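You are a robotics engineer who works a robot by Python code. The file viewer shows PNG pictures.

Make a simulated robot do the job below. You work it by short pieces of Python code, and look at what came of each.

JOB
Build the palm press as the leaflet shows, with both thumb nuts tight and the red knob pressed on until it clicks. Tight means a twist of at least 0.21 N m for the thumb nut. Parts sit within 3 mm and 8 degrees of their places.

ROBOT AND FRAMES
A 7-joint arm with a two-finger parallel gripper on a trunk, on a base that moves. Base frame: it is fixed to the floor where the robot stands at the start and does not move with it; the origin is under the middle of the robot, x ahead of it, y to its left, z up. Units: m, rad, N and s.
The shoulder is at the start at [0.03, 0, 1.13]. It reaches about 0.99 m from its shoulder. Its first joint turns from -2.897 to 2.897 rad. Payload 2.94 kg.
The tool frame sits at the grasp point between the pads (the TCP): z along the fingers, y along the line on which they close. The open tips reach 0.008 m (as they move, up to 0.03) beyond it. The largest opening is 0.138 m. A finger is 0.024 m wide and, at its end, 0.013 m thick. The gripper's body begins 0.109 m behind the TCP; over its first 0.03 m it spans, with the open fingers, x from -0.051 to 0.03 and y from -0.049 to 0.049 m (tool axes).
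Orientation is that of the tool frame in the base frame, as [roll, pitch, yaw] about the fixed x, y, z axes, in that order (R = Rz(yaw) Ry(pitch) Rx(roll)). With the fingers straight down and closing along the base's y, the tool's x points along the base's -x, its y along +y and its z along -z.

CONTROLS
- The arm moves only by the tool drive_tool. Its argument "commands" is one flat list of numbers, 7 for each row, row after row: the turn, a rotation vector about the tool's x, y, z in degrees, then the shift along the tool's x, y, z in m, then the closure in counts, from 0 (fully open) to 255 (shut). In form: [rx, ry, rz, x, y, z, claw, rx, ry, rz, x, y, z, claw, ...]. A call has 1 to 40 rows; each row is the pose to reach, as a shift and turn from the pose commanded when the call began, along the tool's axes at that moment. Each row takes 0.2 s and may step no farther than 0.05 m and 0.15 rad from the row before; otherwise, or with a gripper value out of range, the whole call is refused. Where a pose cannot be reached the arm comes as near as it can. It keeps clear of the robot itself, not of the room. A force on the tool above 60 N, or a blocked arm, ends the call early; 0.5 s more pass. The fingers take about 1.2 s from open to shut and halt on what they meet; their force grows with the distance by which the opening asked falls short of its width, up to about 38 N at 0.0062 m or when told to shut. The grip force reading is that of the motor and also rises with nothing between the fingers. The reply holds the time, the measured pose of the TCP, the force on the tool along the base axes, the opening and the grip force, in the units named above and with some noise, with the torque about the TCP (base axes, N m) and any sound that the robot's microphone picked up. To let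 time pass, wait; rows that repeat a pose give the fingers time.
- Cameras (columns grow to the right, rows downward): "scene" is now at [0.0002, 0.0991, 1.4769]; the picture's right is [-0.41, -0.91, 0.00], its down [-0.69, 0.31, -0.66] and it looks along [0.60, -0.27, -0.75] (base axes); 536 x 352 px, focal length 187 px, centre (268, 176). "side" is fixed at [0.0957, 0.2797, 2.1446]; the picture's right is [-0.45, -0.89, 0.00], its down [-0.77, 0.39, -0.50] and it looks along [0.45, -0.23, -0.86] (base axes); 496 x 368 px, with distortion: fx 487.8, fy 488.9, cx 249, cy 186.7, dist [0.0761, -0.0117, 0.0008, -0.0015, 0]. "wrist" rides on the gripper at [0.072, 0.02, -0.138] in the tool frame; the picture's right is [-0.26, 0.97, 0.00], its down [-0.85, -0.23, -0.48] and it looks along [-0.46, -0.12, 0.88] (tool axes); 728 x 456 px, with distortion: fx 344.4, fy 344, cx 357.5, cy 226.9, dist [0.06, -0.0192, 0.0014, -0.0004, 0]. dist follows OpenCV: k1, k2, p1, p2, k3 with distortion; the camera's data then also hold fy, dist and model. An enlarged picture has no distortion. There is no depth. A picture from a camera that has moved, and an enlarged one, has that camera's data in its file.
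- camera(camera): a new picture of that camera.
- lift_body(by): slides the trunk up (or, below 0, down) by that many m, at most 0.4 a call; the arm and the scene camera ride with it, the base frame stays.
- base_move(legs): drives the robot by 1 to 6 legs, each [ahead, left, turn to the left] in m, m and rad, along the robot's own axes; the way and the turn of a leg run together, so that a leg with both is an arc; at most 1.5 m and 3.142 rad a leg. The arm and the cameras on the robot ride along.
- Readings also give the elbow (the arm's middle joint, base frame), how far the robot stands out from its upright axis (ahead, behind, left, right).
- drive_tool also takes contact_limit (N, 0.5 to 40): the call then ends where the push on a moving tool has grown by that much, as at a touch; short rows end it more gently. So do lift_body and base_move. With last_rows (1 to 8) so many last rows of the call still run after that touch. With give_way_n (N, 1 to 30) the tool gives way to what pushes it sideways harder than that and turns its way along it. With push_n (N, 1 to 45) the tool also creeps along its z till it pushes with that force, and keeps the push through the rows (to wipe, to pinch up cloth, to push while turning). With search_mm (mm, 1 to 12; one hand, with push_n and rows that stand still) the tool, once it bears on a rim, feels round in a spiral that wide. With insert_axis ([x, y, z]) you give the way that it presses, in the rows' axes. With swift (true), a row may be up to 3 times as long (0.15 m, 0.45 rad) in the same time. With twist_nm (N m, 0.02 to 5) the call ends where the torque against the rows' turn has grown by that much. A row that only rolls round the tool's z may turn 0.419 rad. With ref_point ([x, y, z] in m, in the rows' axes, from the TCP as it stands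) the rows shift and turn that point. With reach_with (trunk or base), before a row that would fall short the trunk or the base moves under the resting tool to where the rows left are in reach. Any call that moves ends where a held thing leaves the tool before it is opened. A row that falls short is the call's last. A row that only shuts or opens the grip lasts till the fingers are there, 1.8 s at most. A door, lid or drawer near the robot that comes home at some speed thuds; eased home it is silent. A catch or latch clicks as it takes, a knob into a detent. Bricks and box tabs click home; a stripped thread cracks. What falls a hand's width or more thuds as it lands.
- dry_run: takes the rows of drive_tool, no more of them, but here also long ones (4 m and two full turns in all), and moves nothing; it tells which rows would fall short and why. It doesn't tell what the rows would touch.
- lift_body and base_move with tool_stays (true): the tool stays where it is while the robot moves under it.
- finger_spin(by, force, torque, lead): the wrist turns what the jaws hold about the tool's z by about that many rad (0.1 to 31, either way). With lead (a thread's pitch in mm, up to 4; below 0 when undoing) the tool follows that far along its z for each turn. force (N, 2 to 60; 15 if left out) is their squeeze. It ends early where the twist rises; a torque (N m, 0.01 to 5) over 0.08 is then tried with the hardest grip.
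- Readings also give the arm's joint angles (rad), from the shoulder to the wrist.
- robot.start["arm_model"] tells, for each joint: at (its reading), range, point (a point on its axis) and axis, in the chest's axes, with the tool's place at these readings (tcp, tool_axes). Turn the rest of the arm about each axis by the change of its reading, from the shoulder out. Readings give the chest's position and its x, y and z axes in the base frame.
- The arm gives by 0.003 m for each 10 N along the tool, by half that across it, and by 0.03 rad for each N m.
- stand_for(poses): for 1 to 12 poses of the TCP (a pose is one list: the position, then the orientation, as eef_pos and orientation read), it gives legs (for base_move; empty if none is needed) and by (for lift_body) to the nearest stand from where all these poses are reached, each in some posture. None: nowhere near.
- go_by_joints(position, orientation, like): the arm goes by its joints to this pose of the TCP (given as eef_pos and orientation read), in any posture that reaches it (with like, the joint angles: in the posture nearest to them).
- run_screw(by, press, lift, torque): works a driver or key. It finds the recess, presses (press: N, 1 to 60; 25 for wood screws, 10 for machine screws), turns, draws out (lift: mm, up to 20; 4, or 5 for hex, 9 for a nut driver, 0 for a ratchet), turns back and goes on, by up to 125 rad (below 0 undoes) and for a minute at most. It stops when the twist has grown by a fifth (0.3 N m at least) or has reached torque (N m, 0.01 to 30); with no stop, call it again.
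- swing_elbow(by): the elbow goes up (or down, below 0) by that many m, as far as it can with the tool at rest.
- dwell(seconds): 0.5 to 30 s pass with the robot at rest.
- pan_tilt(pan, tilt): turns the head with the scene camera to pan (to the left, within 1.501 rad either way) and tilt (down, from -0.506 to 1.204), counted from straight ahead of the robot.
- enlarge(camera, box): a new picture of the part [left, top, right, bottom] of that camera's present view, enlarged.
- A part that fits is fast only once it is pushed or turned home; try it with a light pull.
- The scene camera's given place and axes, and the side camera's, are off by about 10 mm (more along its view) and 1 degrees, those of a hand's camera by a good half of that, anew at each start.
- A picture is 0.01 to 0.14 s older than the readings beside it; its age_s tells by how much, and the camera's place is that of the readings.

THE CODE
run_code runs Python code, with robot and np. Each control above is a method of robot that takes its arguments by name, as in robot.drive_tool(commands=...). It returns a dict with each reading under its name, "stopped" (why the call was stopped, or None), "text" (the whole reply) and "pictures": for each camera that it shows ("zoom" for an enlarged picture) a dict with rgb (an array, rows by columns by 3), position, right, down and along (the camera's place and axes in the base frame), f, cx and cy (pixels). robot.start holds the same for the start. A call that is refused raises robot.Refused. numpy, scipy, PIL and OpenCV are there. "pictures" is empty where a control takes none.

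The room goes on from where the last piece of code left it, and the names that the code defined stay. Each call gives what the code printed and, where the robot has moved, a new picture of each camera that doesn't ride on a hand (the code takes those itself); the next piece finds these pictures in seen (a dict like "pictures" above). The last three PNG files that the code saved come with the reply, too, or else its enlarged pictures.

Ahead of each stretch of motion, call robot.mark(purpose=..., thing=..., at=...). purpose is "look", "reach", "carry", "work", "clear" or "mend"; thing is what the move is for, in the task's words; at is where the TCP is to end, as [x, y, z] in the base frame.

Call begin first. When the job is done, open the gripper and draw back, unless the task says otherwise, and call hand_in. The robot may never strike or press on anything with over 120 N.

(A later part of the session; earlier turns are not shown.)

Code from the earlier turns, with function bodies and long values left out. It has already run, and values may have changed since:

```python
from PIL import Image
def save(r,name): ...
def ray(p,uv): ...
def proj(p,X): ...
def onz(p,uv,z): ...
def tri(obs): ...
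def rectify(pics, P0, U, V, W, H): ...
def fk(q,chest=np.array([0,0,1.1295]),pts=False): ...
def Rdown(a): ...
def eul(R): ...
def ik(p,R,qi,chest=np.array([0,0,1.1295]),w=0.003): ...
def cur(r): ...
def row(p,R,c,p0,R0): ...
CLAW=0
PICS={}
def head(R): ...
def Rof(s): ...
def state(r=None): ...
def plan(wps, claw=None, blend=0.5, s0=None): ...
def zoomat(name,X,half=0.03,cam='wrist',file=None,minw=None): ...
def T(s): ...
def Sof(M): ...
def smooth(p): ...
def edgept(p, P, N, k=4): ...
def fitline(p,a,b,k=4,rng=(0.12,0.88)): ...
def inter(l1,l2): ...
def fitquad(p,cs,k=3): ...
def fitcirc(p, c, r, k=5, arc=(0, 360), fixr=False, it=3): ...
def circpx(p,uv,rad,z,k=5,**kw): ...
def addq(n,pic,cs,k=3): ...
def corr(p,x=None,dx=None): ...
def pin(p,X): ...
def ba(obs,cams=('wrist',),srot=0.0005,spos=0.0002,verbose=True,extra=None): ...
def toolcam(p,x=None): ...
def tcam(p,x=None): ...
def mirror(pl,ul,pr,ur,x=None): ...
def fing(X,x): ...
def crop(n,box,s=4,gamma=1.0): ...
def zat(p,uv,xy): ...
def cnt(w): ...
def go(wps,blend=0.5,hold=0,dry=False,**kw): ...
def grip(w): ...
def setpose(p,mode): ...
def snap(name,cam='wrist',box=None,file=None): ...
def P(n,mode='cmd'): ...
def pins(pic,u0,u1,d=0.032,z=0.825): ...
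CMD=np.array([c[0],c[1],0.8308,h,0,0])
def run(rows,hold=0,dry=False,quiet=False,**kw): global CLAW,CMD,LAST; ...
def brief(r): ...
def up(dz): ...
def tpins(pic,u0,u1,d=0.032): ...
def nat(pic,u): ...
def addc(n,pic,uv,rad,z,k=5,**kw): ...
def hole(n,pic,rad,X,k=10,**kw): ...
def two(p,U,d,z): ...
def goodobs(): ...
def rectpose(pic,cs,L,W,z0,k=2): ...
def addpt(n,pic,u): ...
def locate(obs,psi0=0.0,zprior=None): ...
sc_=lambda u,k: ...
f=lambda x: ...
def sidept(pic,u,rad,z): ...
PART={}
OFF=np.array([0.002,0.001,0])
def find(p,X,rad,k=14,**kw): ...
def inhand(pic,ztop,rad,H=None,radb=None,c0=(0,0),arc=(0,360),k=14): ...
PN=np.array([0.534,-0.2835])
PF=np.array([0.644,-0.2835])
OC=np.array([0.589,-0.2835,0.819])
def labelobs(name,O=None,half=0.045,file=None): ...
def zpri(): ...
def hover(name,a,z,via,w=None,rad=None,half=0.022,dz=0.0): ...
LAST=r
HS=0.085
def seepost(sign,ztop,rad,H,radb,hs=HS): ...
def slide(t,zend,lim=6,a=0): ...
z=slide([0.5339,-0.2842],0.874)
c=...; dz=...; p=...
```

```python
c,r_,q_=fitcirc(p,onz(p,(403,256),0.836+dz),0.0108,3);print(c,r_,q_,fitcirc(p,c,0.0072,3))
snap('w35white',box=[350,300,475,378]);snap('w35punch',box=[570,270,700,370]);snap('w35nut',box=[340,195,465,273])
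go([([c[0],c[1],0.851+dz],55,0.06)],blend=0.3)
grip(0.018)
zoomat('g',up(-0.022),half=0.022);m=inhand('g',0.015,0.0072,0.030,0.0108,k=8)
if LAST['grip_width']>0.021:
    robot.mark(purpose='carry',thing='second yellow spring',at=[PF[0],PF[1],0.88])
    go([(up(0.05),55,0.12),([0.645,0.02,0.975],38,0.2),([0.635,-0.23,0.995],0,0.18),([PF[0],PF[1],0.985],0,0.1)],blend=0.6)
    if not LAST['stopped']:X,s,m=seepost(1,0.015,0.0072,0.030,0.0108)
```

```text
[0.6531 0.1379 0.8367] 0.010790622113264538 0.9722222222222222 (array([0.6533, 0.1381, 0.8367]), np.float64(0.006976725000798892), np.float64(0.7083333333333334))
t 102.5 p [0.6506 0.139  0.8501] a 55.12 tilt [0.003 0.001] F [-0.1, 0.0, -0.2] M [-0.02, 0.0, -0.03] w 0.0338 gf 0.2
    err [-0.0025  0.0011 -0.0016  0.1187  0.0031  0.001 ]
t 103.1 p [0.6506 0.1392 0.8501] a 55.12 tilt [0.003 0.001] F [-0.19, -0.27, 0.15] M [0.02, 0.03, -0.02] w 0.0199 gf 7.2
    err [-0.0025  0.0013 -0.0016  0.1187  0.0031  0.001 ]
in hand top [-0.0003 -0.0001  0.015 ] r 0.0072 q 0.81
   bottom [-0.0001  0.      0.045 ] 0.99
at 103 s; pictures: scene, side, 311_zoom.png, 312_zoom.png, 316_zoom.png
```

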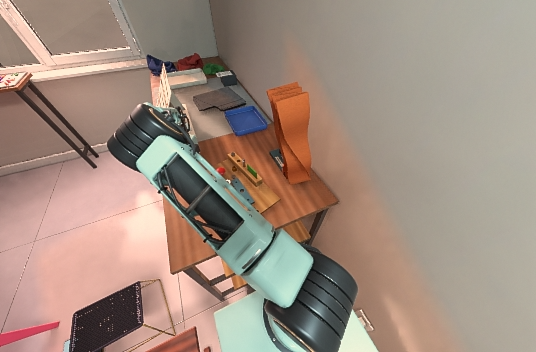

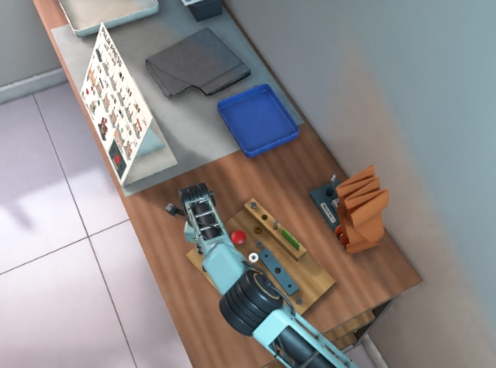

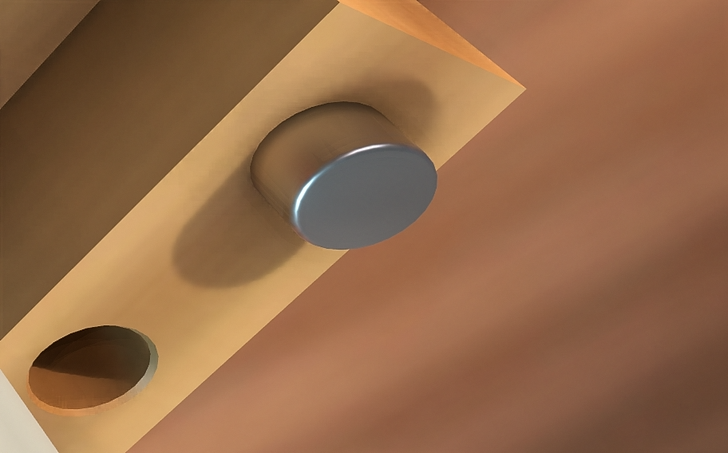

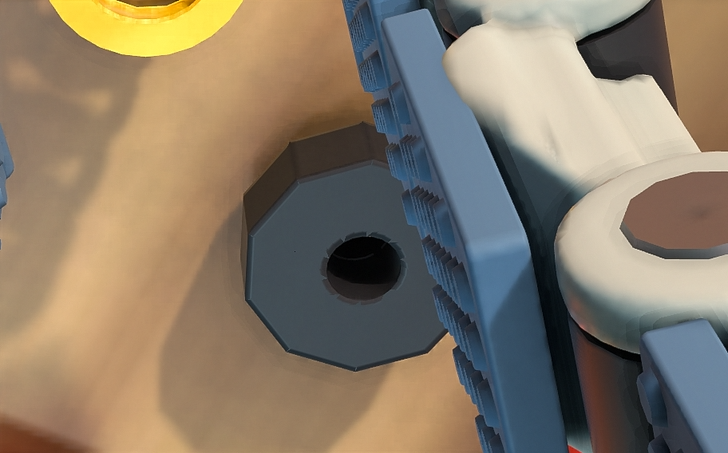

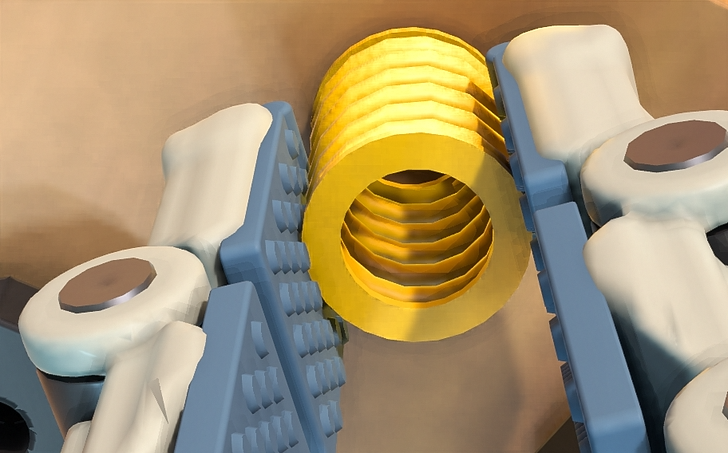

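```python
robot.mark(purpose='carry',thing='second yellow spring',at=[PF[0],PF[1],0.88])
go([(up(0.03),55,0.06)],blend=0.4)
zoomat('g',up(-0.022),half=0.022,file='a.png');m=inhand('g',0.015,0.0072,0.030,0.0108,k=8);print(fitcirc(tcam(PICS['g']),m,0.0108,3))
```

```text
t 104.5 p [0.6516 0.1392 0.8807] a 55.12 tilt [0.003 0.001] F [-0.8, -1.0, -0.5] M [0.06, -0.03, 0.0] w 0.0199 gf 11.3
    err [-0.0015  0.0013 -0.001   0.1187  0.0031  0.001 ]
in hand top [-0.0003 -0.0001  0.015 ] r 0.0072 q 0.88
   bottom [-0.0005 -0.0001  0.045 ] 0.94
(array([-0.0003, -0.    ,  0.015 ]), np.float64(0.01087448258133219), np.float64(0.8611111111111112))
at 105 s; pictures: scene, side, a.png
```

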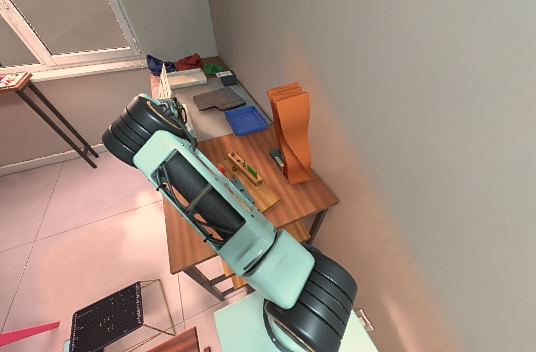

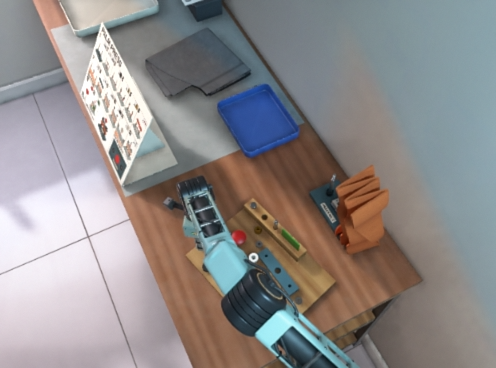

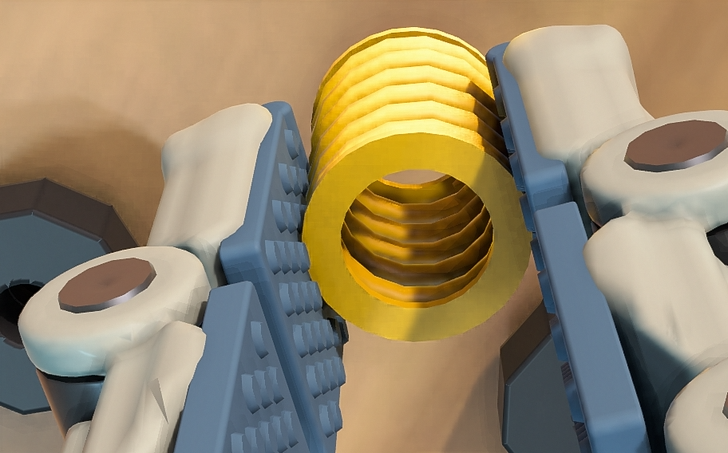

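```python
go([([0.648,0.04,0.935],42,0.16),([0.638,-0.14,0.965],12,0.16),([0.638,-0.235,0.992],0,0.15),([PF[0],PF[1],0.985],0,0.1)],blend=0.7)
if not LAST['stopped']:X,s,m=seepost(1,0.015,0.0072,0.030,0.0108)
else: snap('w',file='a.png')
```

```text
t 108.7 p [ 0.6432 -0.2826  0.9837] a 0.17 tilt [ 0.001 -0.008] F [0.6, 0.8, -0.6] M [0.06, 0.01, -0.02] w 0.0199 gf 10.9
    err [-0.0008  0.0009 -0.0013  0.172   0.0006 -0.008 ]
post by label [ 0.644  -0.2835  0.8203] shoulder (array([ 0.6453, -0.2845,  0.9053]), np.float64(0.005944319287258296), np.float64(0.9722222222222222))
in hand top [-0.0003 -0.      0.015 ] r 0.0072 q 0.97
   bottom [-0.0003 -0.0004  0.045 ] 0.53
at 109 s; pictures: scene, side, a.png, b.png
```

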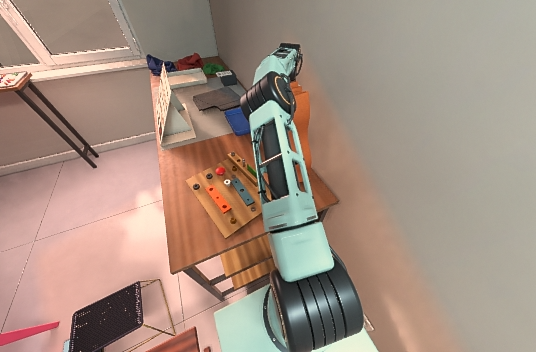

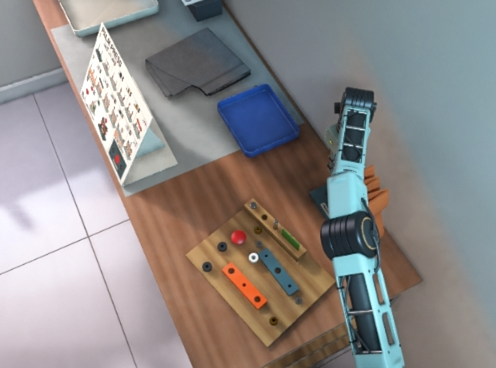

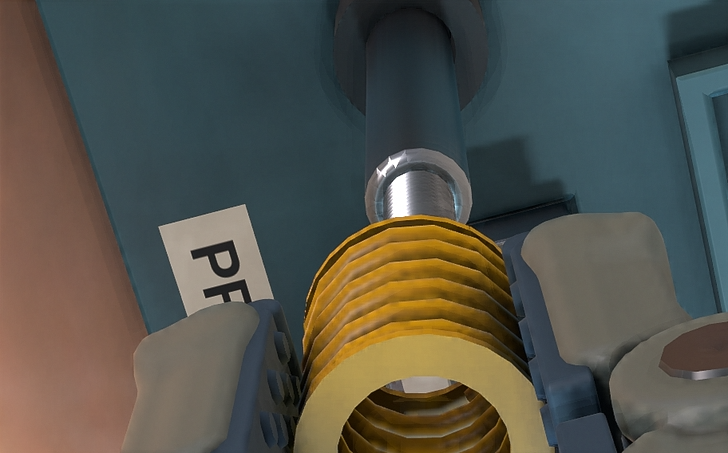

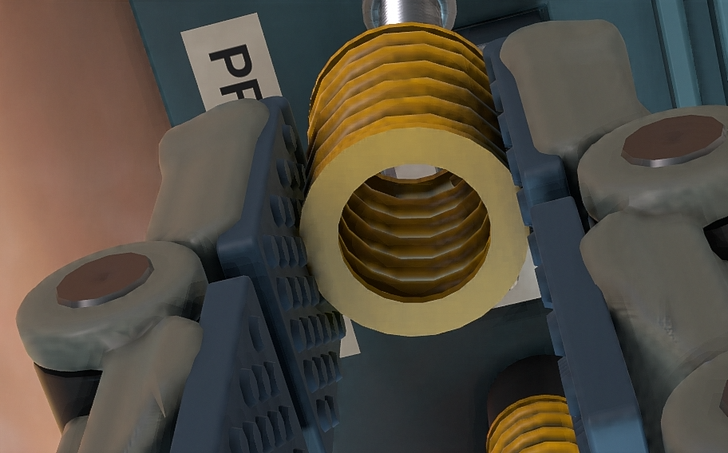

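```python
z=slide([0.6452,-0.2845],0.874,lim=5)
zoomat('w36',up(-0.03),half=0.028,file='a.png')
if abs(z-0.879)<0.003:
    robot.mark(purpose='clear',thing='second yellow spring',at=list(up(0.1)))
    grip(0.030)
    c=PART['bush1']+OFF
    robot.mark(purpose='reach',thing='brass bush',at=[c[0],c[1],0.843])
    c=hover('bush1',15,0.874,[(up(0.105),0,0.18),([0.58,-0.17,0.975],5,0.24),([c[0]+0.02,c[1]-0.025,0.915],15,0.24)],half=0.02,dz=0.006)
    snap('w37',file='c.png')
```

```text
t 111.2 p [ 0.6457 -0.2839  0.9481] a 0.17 tilt [ 0.001 -0.008] F [0.1, 0.1, 0.2] M [0.02, 0.01, 0.01] w 0.0199 gf 11.1
    ["stopped in row 10: the force on the tool changed by as much as was asked; the commanded pose now lies on the row's line, as far along as the tool got"]
    err [ 0.0005  0.0006  0.      0.172   0.0006 -0.008 ]
at 111 s; pictures: scene, side, a.png
```

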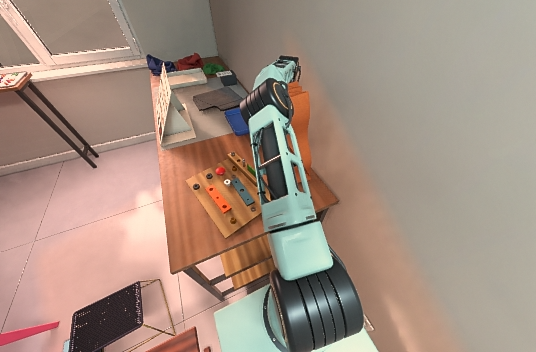

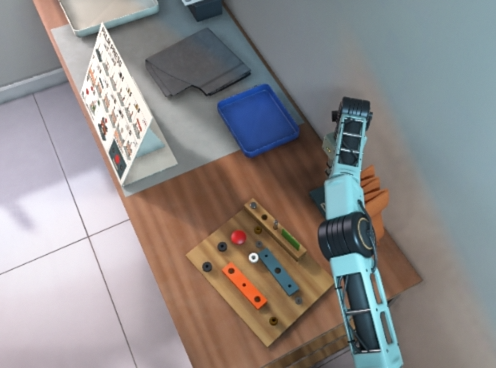

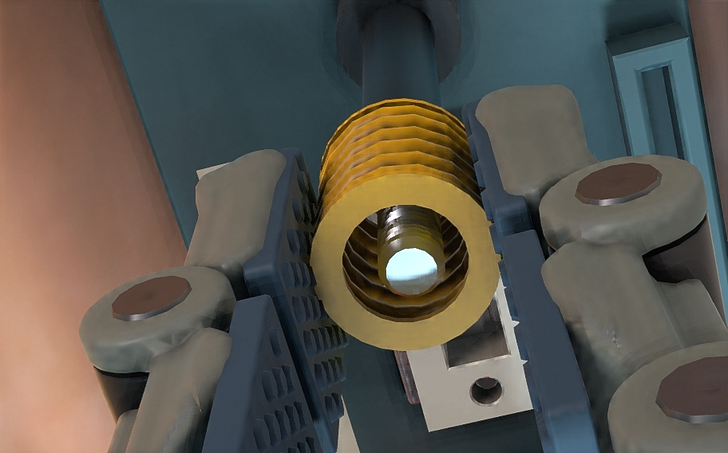

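```python
p=P('w36');pf=fitcirc(p,onz(p,(411,271),0.931),0.003,3);st_=fitcirc(p,onz(p,(405,262),CMD[2]-0.015),0.0108,3);sb=fitcirc(p,[st_[0][0],st_[0][1],CMD[2]-0.045],0.0108,5,arc=(-55,55),fixr=True);print(pf,st_,sb)
d=pf[0][:2]-sb[0][:2];print(d)
t=CMD[:2]+np.clip(d,-0.002,0.002)
go([([t[0],t[1],CMD[2]+0.001],0,0.01),([t[0],t[1],0.874],0,0.025)],blend=0.1,contact_limit=5)
z=state()[2]
zoomat('w36',up(-0.03),half=0.028,file='a.png');
```

```text
(array([ 0.6426, -0.2846,  0.931 ]), np.float64(0.0030080510384958336), np.float64(0.9166666666666666)) (array([ 0.6446, -0.2844,  0.9331]), np.float64(0.011169687626938157), np.float64(0.7916666666666666)) (array([ 0.6439, -0.2842,  0.9031]), 0.0108, np.float64(0.7361111111111112))
[-0.0013 -0.0004]
t 115.5 p [ 0.6426 -0.2842  0.876 ] a 0.11 tilt [0.001 0.   ] F [0.2, 0.9, 1.0] M [-0.01, 0.01, 0.0] w 0.0199 gf 10.9
    ["stopped in row 17: the force on the tool changed by as much as was asked; the commanded pose now lies on the row's line, as far along as the tool got"]
    err [-0.0013  0.0007  0.      0.1146  0.0006  0.    ]
at 115 s; pictures: scene, side, a.png
```

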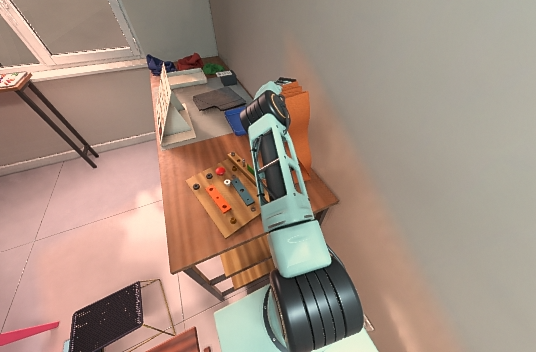

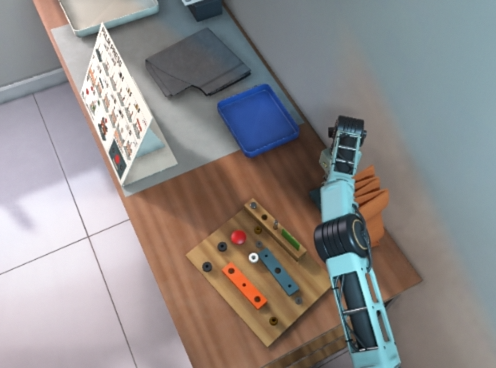

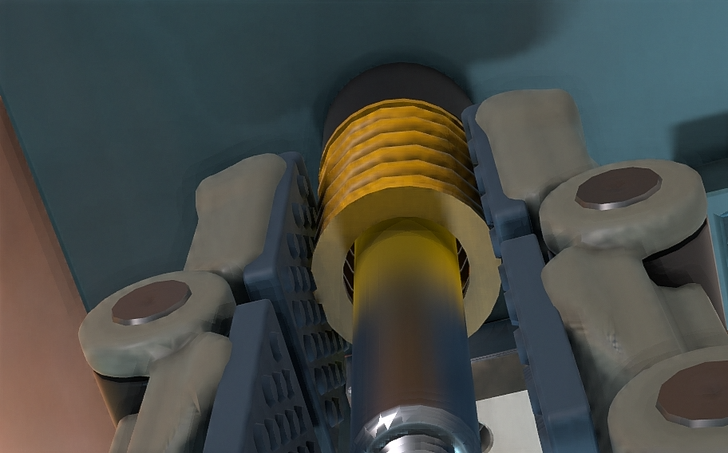

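```python
robot.mark(purpose='clear',thing='second yellow spring',at=list(up(0.1)))
grip(0.030)
c=PART['bush1']+OFF
robot.mark(purpose='reach',thing='brass bush',at=[c[0],c[1],0.843])
c=hover('bush1',15,0.874,[(up(0.108),0,0.18),([0.58,-0.17,0.975],5,0.24),([c[0]+0.02,c[1]-0.025,0.915],15,0.24)],half=0.02,dz=0.006)
snap('w37',file='c.png');
```

```text
t 116.0 p [ 0.6434 -0.2841  0.8755] a 0.11 tilt [0.001 0.   ] F [-0.09, 0.03, 0.2] M [0.0, -0.05, -0.01] w 0.0295 gf 0.0
    err [-0.0005  0.0008 -0.0005  0.1146  0.0006  0.    ]
t 119.9 p [0.3769 0.0575 0.8704] a 15.24 tilt [-0.006 -0.001] F [-0.2, 0.2, 0.3] M [0.01, 0.01, 0.02] w 0.0295 gf 0.1
    err [-0.0012  0.0011 -0.0036  0.2408 -0.0057 -0.0005]
at 120 s; pictures: scene, side, b.png, c.png
```

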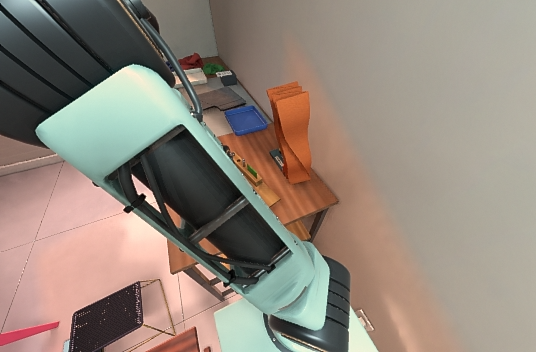

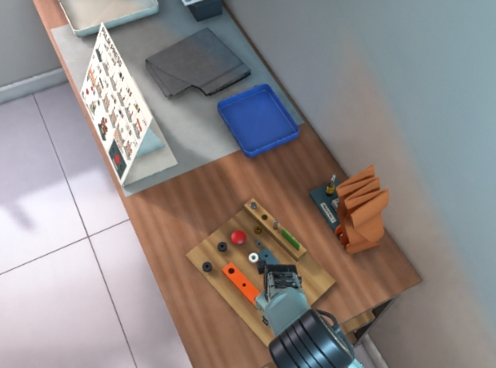

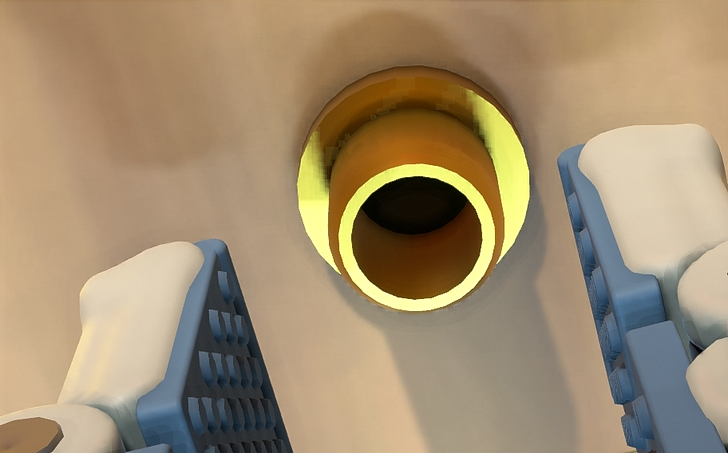

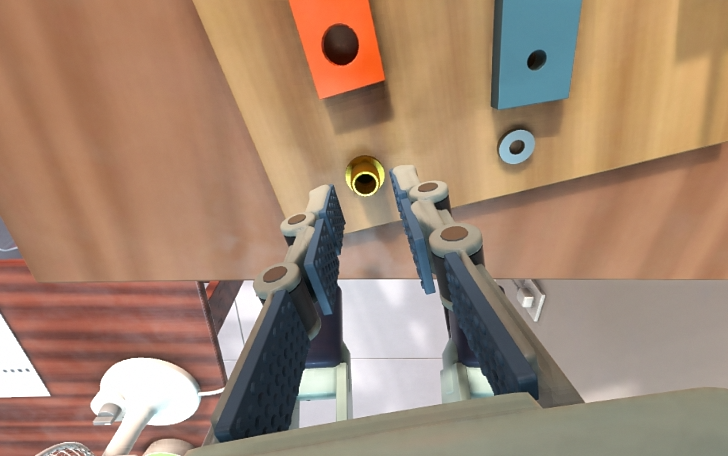

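```python
dz=CMD[2]-state()[2];p=P('h')
b=fitcirc(p,onz(p,(414,186),0.806+dz),0.012,6,arc=(-45,75));print('flange foot',b)
for z in (0.809,0.810,0.811):print('flange top',z,fitcirc(p,[b[0][0],b[0][1],z+dz],0.012,3,arc=(70,130)),)
for z in (0.822,0.824,0.826):
    c1=fitcirc(p,onz(p,(417,243),z+dz),0.0063,3);c2=fitcirc(p,onz(p,(417,237),z+dz),0.0075,3);print(z,c1,c2)
Image.fromarray(crop('h',[270,40,560,340],3)).save('a.png')
print(tri([(P('h','pic'),(417,237.5)),(P('w4d','pic'),(311,281))]))
```

```text
flange foot (array([0.3773, 0.0559, 0.8096]), np.float64(0.012226098186695504), np.float64(0.9861111111111112))
flange top 0.809 (array([0.3785, 0.0558, 0.8126]), np.float64(0.012188277778680007), np.float64(1.0))
flange top 0.81 (array([0.3789, 0.0559, 0.8136]), np.float64(0.012079286525521178), np.float64(1.0))
flange top 0.811 (array([0.3792, 0.056 , 0.8146]), np.float64(0.011923517724772492), np.float64(1.0))
0.822 (array([0.3781, 0.056 , 0.8256]), np.float64(0.006392644958982473), np.float64(1.0)) (array([0.3781, 0.056 , 0.8256]), np.float64(0.0076400693879106665), np.float64(1.0))
0.824 (array([0.3789, 0.0561, 0.8276]), np.float64(0.006325222320314654), np.float64(1.0)) (array([0.3789, 0.0561, 0.8276]), np.float64(0.007559409965902171), np.float64(1.0))
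0.826 (array([0.3796, 0.0562, 0.8296]), np.float64(0.0062577155226138026), np.float64(1.0)) (array([0.3796, 0.0562, 0.8296]), np.float64(0.00747875205917741), np.float64(1.0))
(array([0.3789, 0.0545, 0.8276]), [np.float64(0.0006151235086177802), np.float64(0.0006151235086176821)])
at 120 s; pictures: a.png
```

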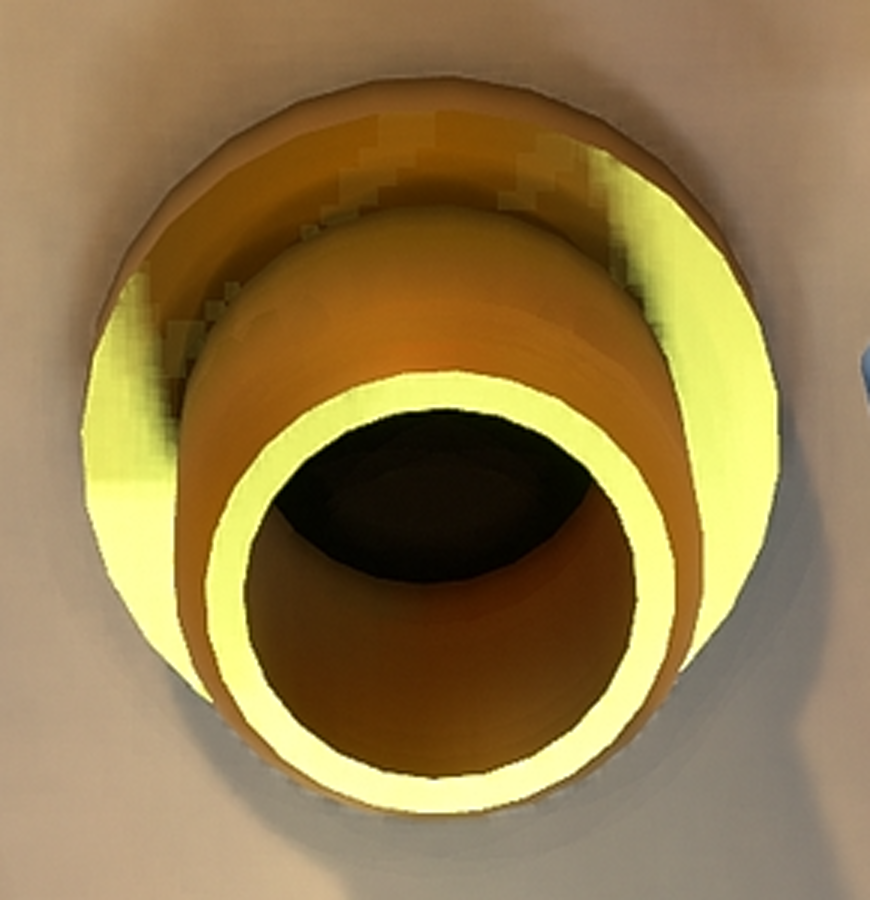

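```python
top=fitcirc(p,onz(p,(417,243),0.823+dz),0.00635,3)
for H in (0.014,0.016,0.018):
    print(H,fitcirc(p,top[0]-[0,0,H],0.00635,8,arc=(150,240),fixr=True)[0]-top[0],fitcirc(p,top[0]-[0,0,H],0.012,8,arc=(-45,75))[:2])
print(top)
c=top[0]
go([([c[0],c[1],0.8425+0.002],15,0.06)],blend=0.3)
zoomat('g',up(-0.025),half=0.02,file='a.png');
```

```text
0.014 [ 0.0015  0.0001 -0.014 ] (array([0.3784, 0.056 , 0.8126]), np.float64(0.012034255952908253))
0.016 [ 0.0007  0.     -0.016 ] (array([0.3792, 0.0561, 0.8106]), np.float64(0.01186635607749684))
0.018 [-0.    -0.    -0.018] (array([0.3785, 0.056 , 0.8086]), np.float64(0.011980553229335104))
(array([0.3785, 0.0561, 0.8266]), np.float64(0.006359033433747195), np.float64(1.0))
t 121.0 p [0.3762 0.0575 0.842 ] a 15.24 tilt [-0.006 -0.001] F [0.3, -0.4, 0.6] M [0.03, 0.03, -0.01] w 0.0295 gf 0.1
    err [-0.0023  0.0014 -0.0025  0.2408 -0.0057 -0.0005]
at 121 s; pictures: scene, side, a.png
```

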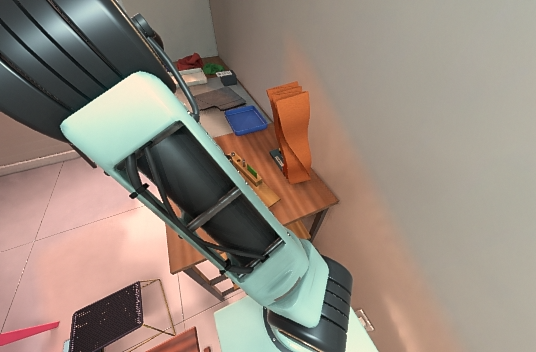

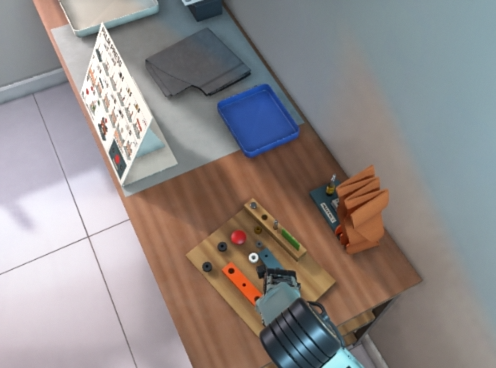

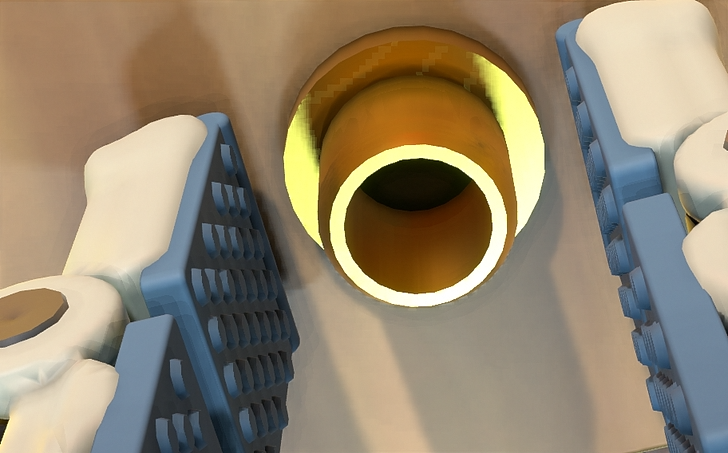

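```python
def depthfit(pic,uv,rad,z0,k=3):
    t=tcam(PICS[pic]);c,r,q=fitcirc(t,onz(t,uv,z0),rad,k);c,r,q=fitcirc(t,c,r,2)
    o=t['position'];return o+(c-o)*rad/r,q
print(depthfit('g',(418,226),0.00635,0.0185))
grip(0.0138)
zoomat('g',up(-0.025),half=0.02,file='a.png');m=inhand('g',0.0187,0.00635,0.018,0.012,k=8)
```

```text
(array([ 0.0011, -0.0001,  0.0181]), np.float64(1.0))
t 121.8 p [0.3763 0.0575 0.842 ] a 15.24 tilt [-0.006 -0.001] F [0.07, 0.23, 0.16] M [0.02, 0.01, 0.03] w 0.0177 gf 17.4
    err [-0.0022  0.0014 -0.0025  0.2408 -0.0057 -0.0005]
in hand top [0.0005 0.0001 0.0187] r 0.0064 q 1.00
   bottom [ 0.0006 -0.      0.0367] 0.9
at 122 s; pictures: scene, side, a.png
```

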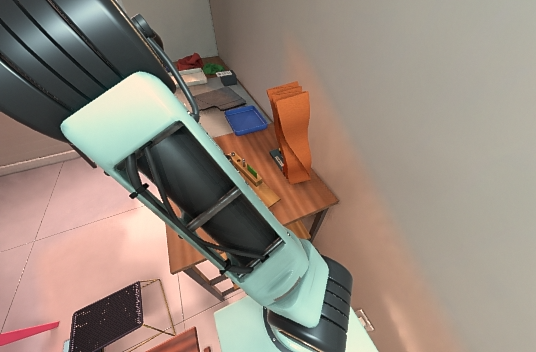

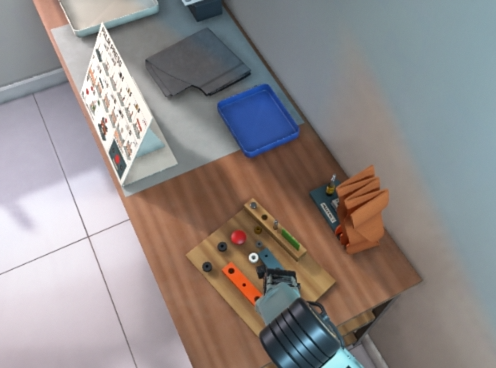

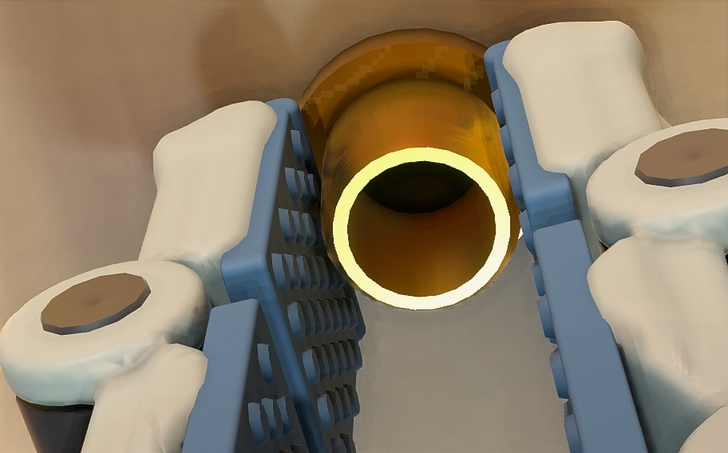

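```python
robot.mark(purpose='carry',thing='brass bush',at=[PN[0],PN[1],0.90])
go([(up(0.04),15,0.1),([0.44,-0.07,0.955],10,0.18),([0.52,-0.24,0.988],0,0.18),([PN[0],PN[1],0.976],0,0.1)],blend=0.6)
if not LAST['stopped']:X,s,m=seepost(-1,0.0187,0.00635,0.018,0.012)
else: snap('w',file='a.png')
```

```text
t 125.9 p [ 0.5332 -0.2828  0.9748] a 0.06 tilt [-0.001 -0.005] F [0.2, 0.1, -0.9] M [-0.01, 0.0, 0.01] w 0.0177 gf 17.3
    err [-0.0008  0.0007 -0.0012  0.0572 -0.0006 -0.005 ]
press at [ 0.5899 -0.2839  0.8207] psi -0.05 res [ 0.1 -0.2  0.2  0.1 -0.2  0.2 -0.  -0.3 -0.2  0.5]
post by label [ 0.5349 -0.2839  0.8207] shoulder (array([ 0.5346, -0.284 ,  0.9057]), np.float64(0.005987729740002686), np.float64(0.8194444444444444))
in hand top [0.0005 0.0001 0.0187] r 0.0064 q 1.00
   bottom [0.0006 0.     0.0367] 0.9
at 126 s; pictures: scene, side, a.png, b.png
```

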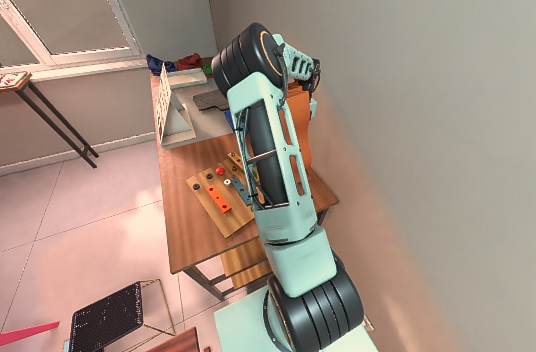

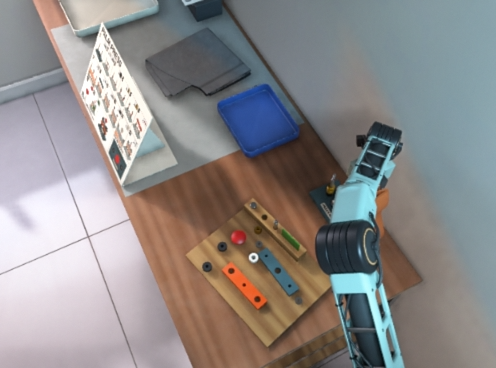

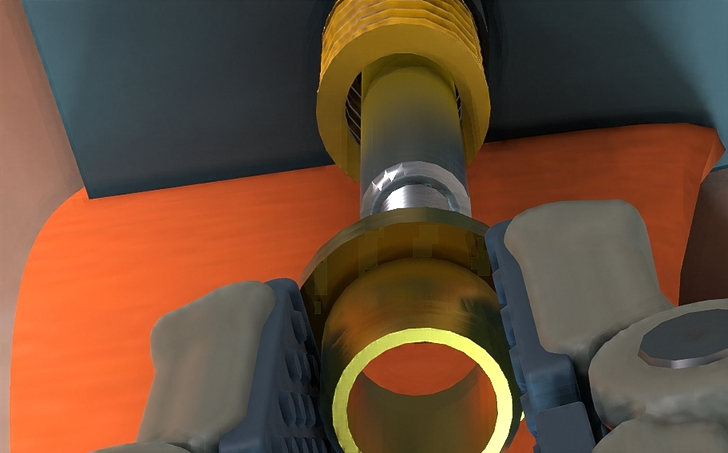

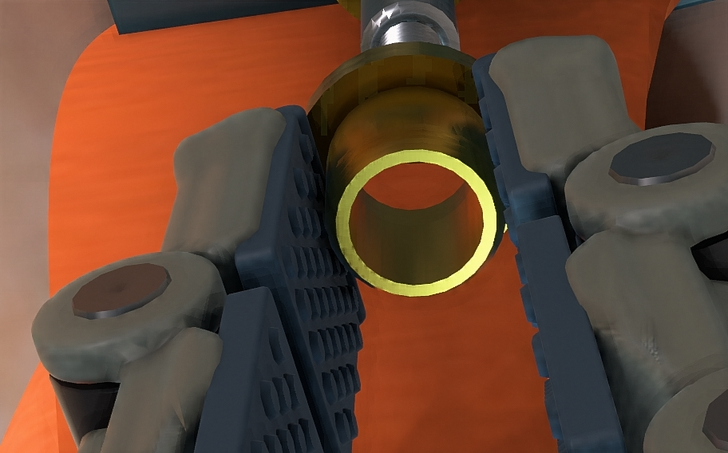

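```python
z=slide([0.5338,-0.2840],0.894,lim=5)
zoomat('w38',up(-0.025),half=0.028,file='a.png')
if abs(z-0.900)<0.003:
    robot.mark(purpose='clear',thing='brass bush',at=list(up(0.08)))
    grip(0.027)
    c=PART['bush2']+OFF
    robot.mark(purpose='reach',thing='second brass bush',at=[c[0],c[1],0.843])
    c=hover('bush2',106,0.885,[(up(0.082),0,0.16),([0.58,-0.17,0.98],45,0.24),([c[0]-0.003,c[1]-0.003,0.935],106,0.24)],half=0.024,dz=0.006)
    snap('w39',file='c.png')
```

```text
t 129.8 p [ 0.5319 -0.2837  0.8991] a 0.06 tilt [-0.001 -0.003] F [-0.3, -0.4, 0.4] M [-0.02, 0.0, 0.03] w 0.0177 gf 17.4
    ["stopped in row 17: the force on the tool changed by as much as was asked; the commanded pose now lies on the row's line, as far along as the tool got"]
    err [-0.0019  0.0003  0.      0.0572 -0.0006 -0.003 ]
t 130.4 p [ 0.5319 -0.2838  0.8992] a 0.06 tilt [-0.001 -0.003] F [-0.07, 0.13, -0.43] M [0.04, 0.02, 0.01] w 0.027 gf 0.0
    err [-0.0019  0.0002  0.0001  0.0572 -0.0006 -0.003 ]
t 135.1 p [ 0.6375 -0.0292  0.8869] a 106.05 tilt [ 0.004 -0.003] F [-0.7, -0.2, 0.7] M [0.02, 0.0, 0.01] w 0.027 gf 0.1
    err [-0.0006  0.0011  0.0019  0.0542  0.0039 -0.0026]
at 135 s; pictures: scene, side, a.png, b.png, c.png
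```

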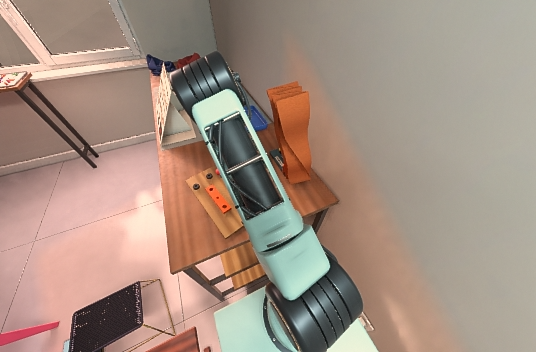

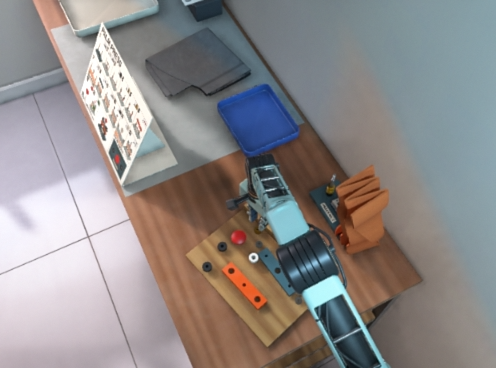

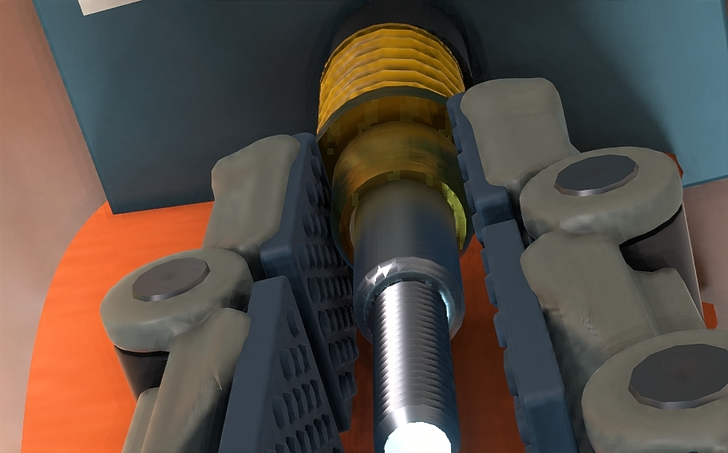

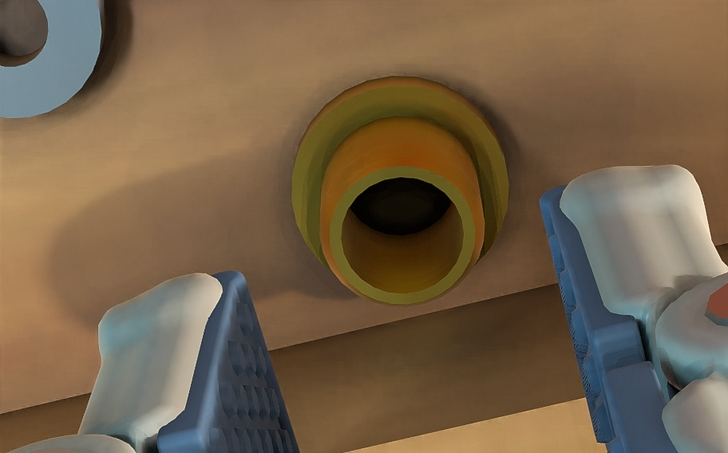

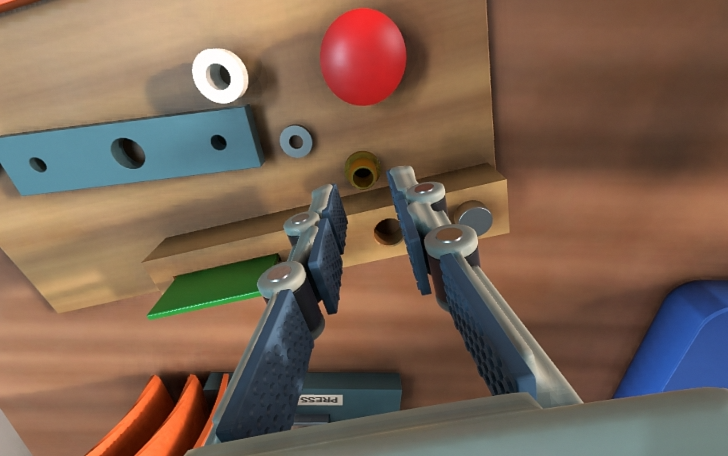

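```python
dz=CMD[2]-state()[2];p=P('h')
top=fitcirc(p,onz(p,(402,235),0.8235+dz),0.00635,3);print(top);c=top[0]
e=[onz(p,u,0.806+dz) for u in [(270,352),(555,284)]];n=np.cross(e[1]-e[0],[0,0,1]);n/=np.linalg.norm(n);print('to rack',(c-e[0])@n)
snap('w39white',box=[170,30,330,170]);snap('w39knob',box=[290,0,440,115]);snap('w39punch',box=[410,170,535,248]);snap('w39bar',box=[0,95,280,205]);snap('w39green',box=[130,230,300,336])
go([([c[0],c[1],0.842+dz*0.7],106,0.06)],blend=0.3)
zoomat('g',up(-0.025),half=0.02,file='a.png');print(inhand('g',state()[2]-0.8235,0.00635,0.018,0.012))
```

```text
(array([ 0.6372, -0.0316,  0.8216]), np.float64(0.006422475617306362), np.float64(1.0))
to rack -0.016212378853957488
t 136.8 p [ 0.6359 -0.0309  0.8403] a 106.05 tilt [ 0.004 -0.003] F [0.6, 0.8, -0.3] M [0.0, -0.01, 0.03] w 0.027 gf 0.0
    err [-0.0013  0.0007 -0.0004  0.0542  0.0039 -0.0026]
in hand top [-0.0002  0.0001  0.0168] r 0.0064 q 0.38
   bottom [-0.0006  0.0009  0.0348] 0.81
[-0.0002  0.0001  0.0168]
at 137 s; pictures: scene, side, a.png
```

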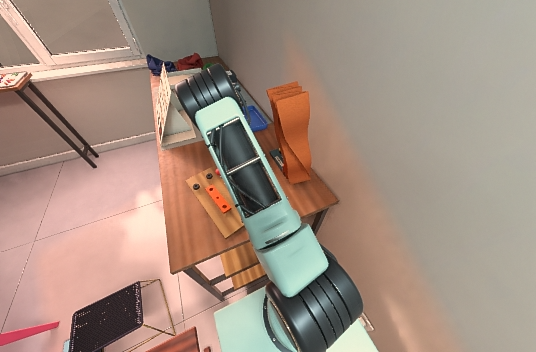

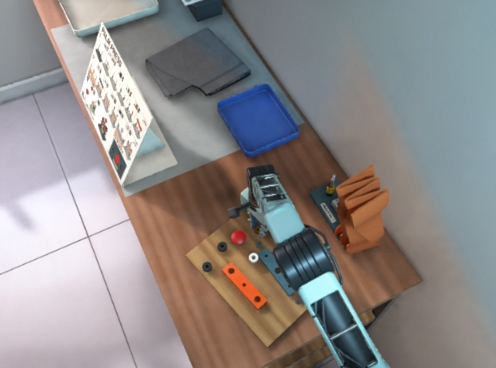

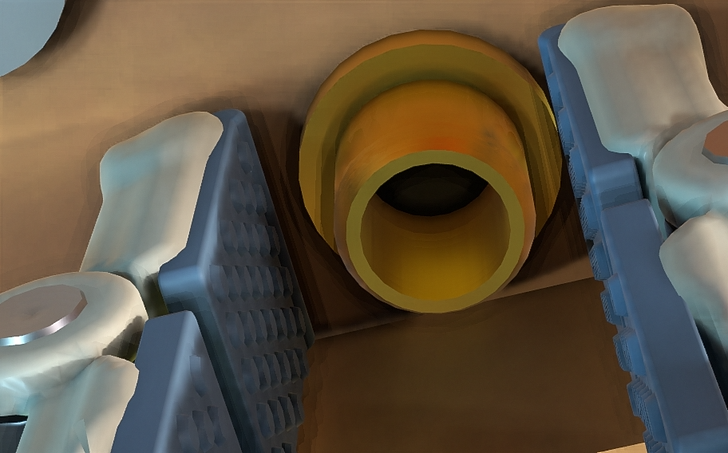

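```python
m,q_=depthfit('g',(436,231),0.00635,0.017);print(m,q_)
s=CMD.copy();s[:3]+=Rof(CMD)@np.array([0,m[1],0])+[0,0,0.0017]
run([(s,CLAW),(s,CLAW),(s,cnt(0.0138))])
zoomat('g',up(-0.025),half=0.02,file='c.png');m=inhand('g',0.0185,0.00635,0.018,0.012,k=8)
if LAST['finger_force']>7 and LAST['grip_width']<0.019:
    robot.mark(purpose='carry',thing='second brass bush',at=[PF[0],PF[1],0.90])
    go([(up(0.075),106,0.1),([0.64,-0.09,0.955],75,0.18),([0.638,-0.235,0.988],0,0.16),([PF[0],PF[1],0.976],0,0.1)],blend=0.6)
    if not LAST['stopped']:X,s,m=seepost(1,0.0185,0.00635,0.018,0.012)
    else: snap('w',file='a.png')
```

```text
[0.001  0.0013 0.0162] 1.0
t 137.8 p [ 0.6361 -0.0307  0.8427] a 106.05 tilt [ 0.004 -0.003] F [-0.34, -0.09, 0.24] M [0.01, -0.04, 0.0] w 0.0175 gf 17.9
    err [-0.0024  0.0006  0.0003  0.0542  0.0039 -0.0026]
in hand top [0.0003 0.0001 0.0185] r 0.0064 q 1.00
   bottom [0.0004 0.     0.0365] 0.83
t 142.9 p [ 0.6433 -0.2823  0.9774] a 0.40 tilt [ 0.003 -0.003] F [0.1, 0.0, -0.6] M [0.0, 0.01, 0.02] w 0.0175 gf 17.7
    err [-0.0007  0.0012  0.0014  0.4013  0.0026 -0.003 ]
post by label [ 0.644  -0.2835  0.8176] shoulder (array([ 0.6432, -0.2849,  0.9026]), np.float64(0.005580524630352149), np.float64(0.4166666666666667))
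in hand top [0.0003 0.0001 0.0185] r 0.0064 q 1.00
   bottom [0.0004 0.     0.0365] 0.9
at 143 s; pictures: scene, side, c.png, a.png, b.png
```

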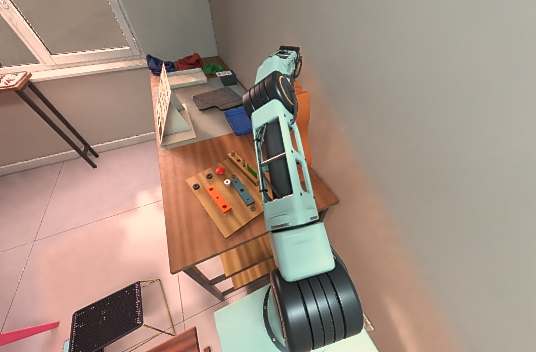

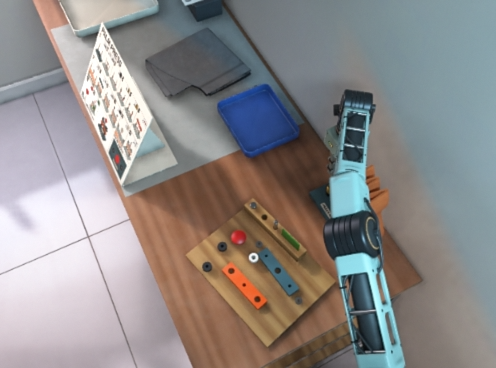

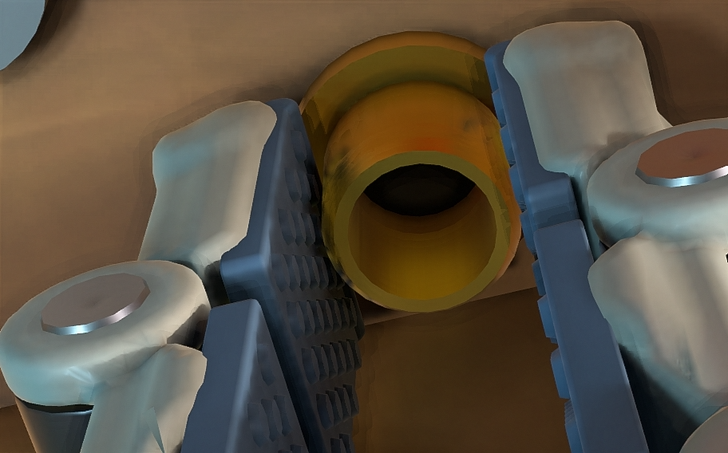

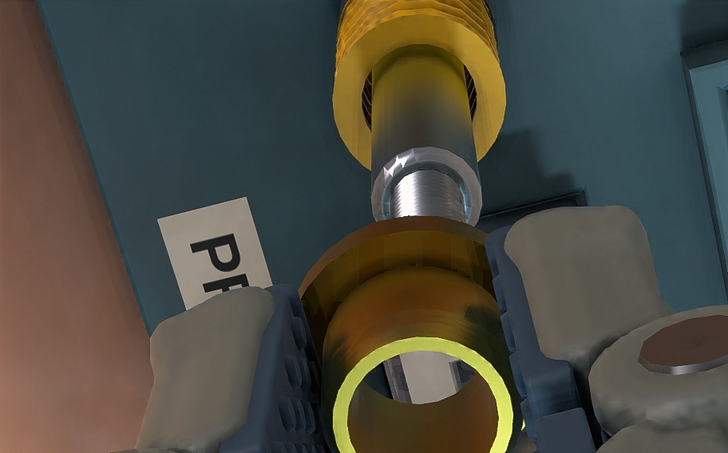

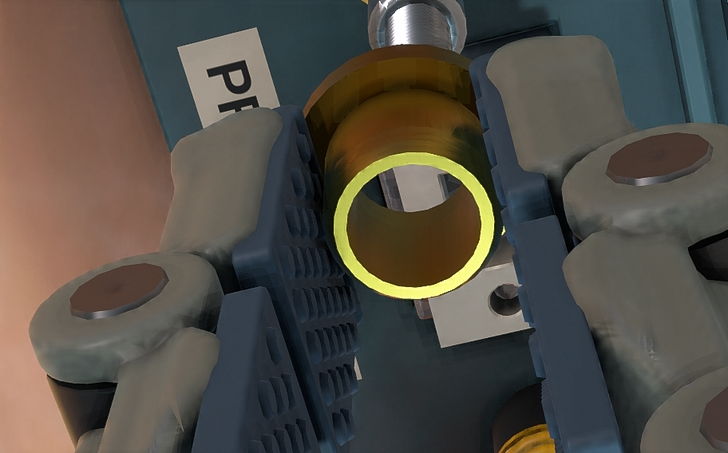

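```python
p=P('S');s=fitcirc(p,onz(p,(426,199),zpri()+HS),0.006,3,arc=(-100,100));print(s)
t=s[0][:2]-[0.0005,0]
z=slide(t,0.894,lim=5)
zoomat('w40',up(-0.025),half=0.028,file='a.png');
```

```text
(array([ 0.6453, -0.2853,  0.9026]), np.float64(0.005985022279821292), np.float64(0.9722222222222222))
t 146.9 p [ 0.6436 -0.2847  0.9003] a 0.40 tilt [ 0.003 -0.001] F [-2.0, 0.9, 0.8] M [0.0, 0.03, 0.01] w 0.0175 gf 18.0
    ["stopped in row 17: the force on the tool changed by as much as was asked; the commanded pose now lies on the row's line, as far along as the tool got"]
    err [-0.0012  0.0006  0.      0.4011  0.0026 -0.001 ]
at 147 s; pictures: scene, side, a.png
```

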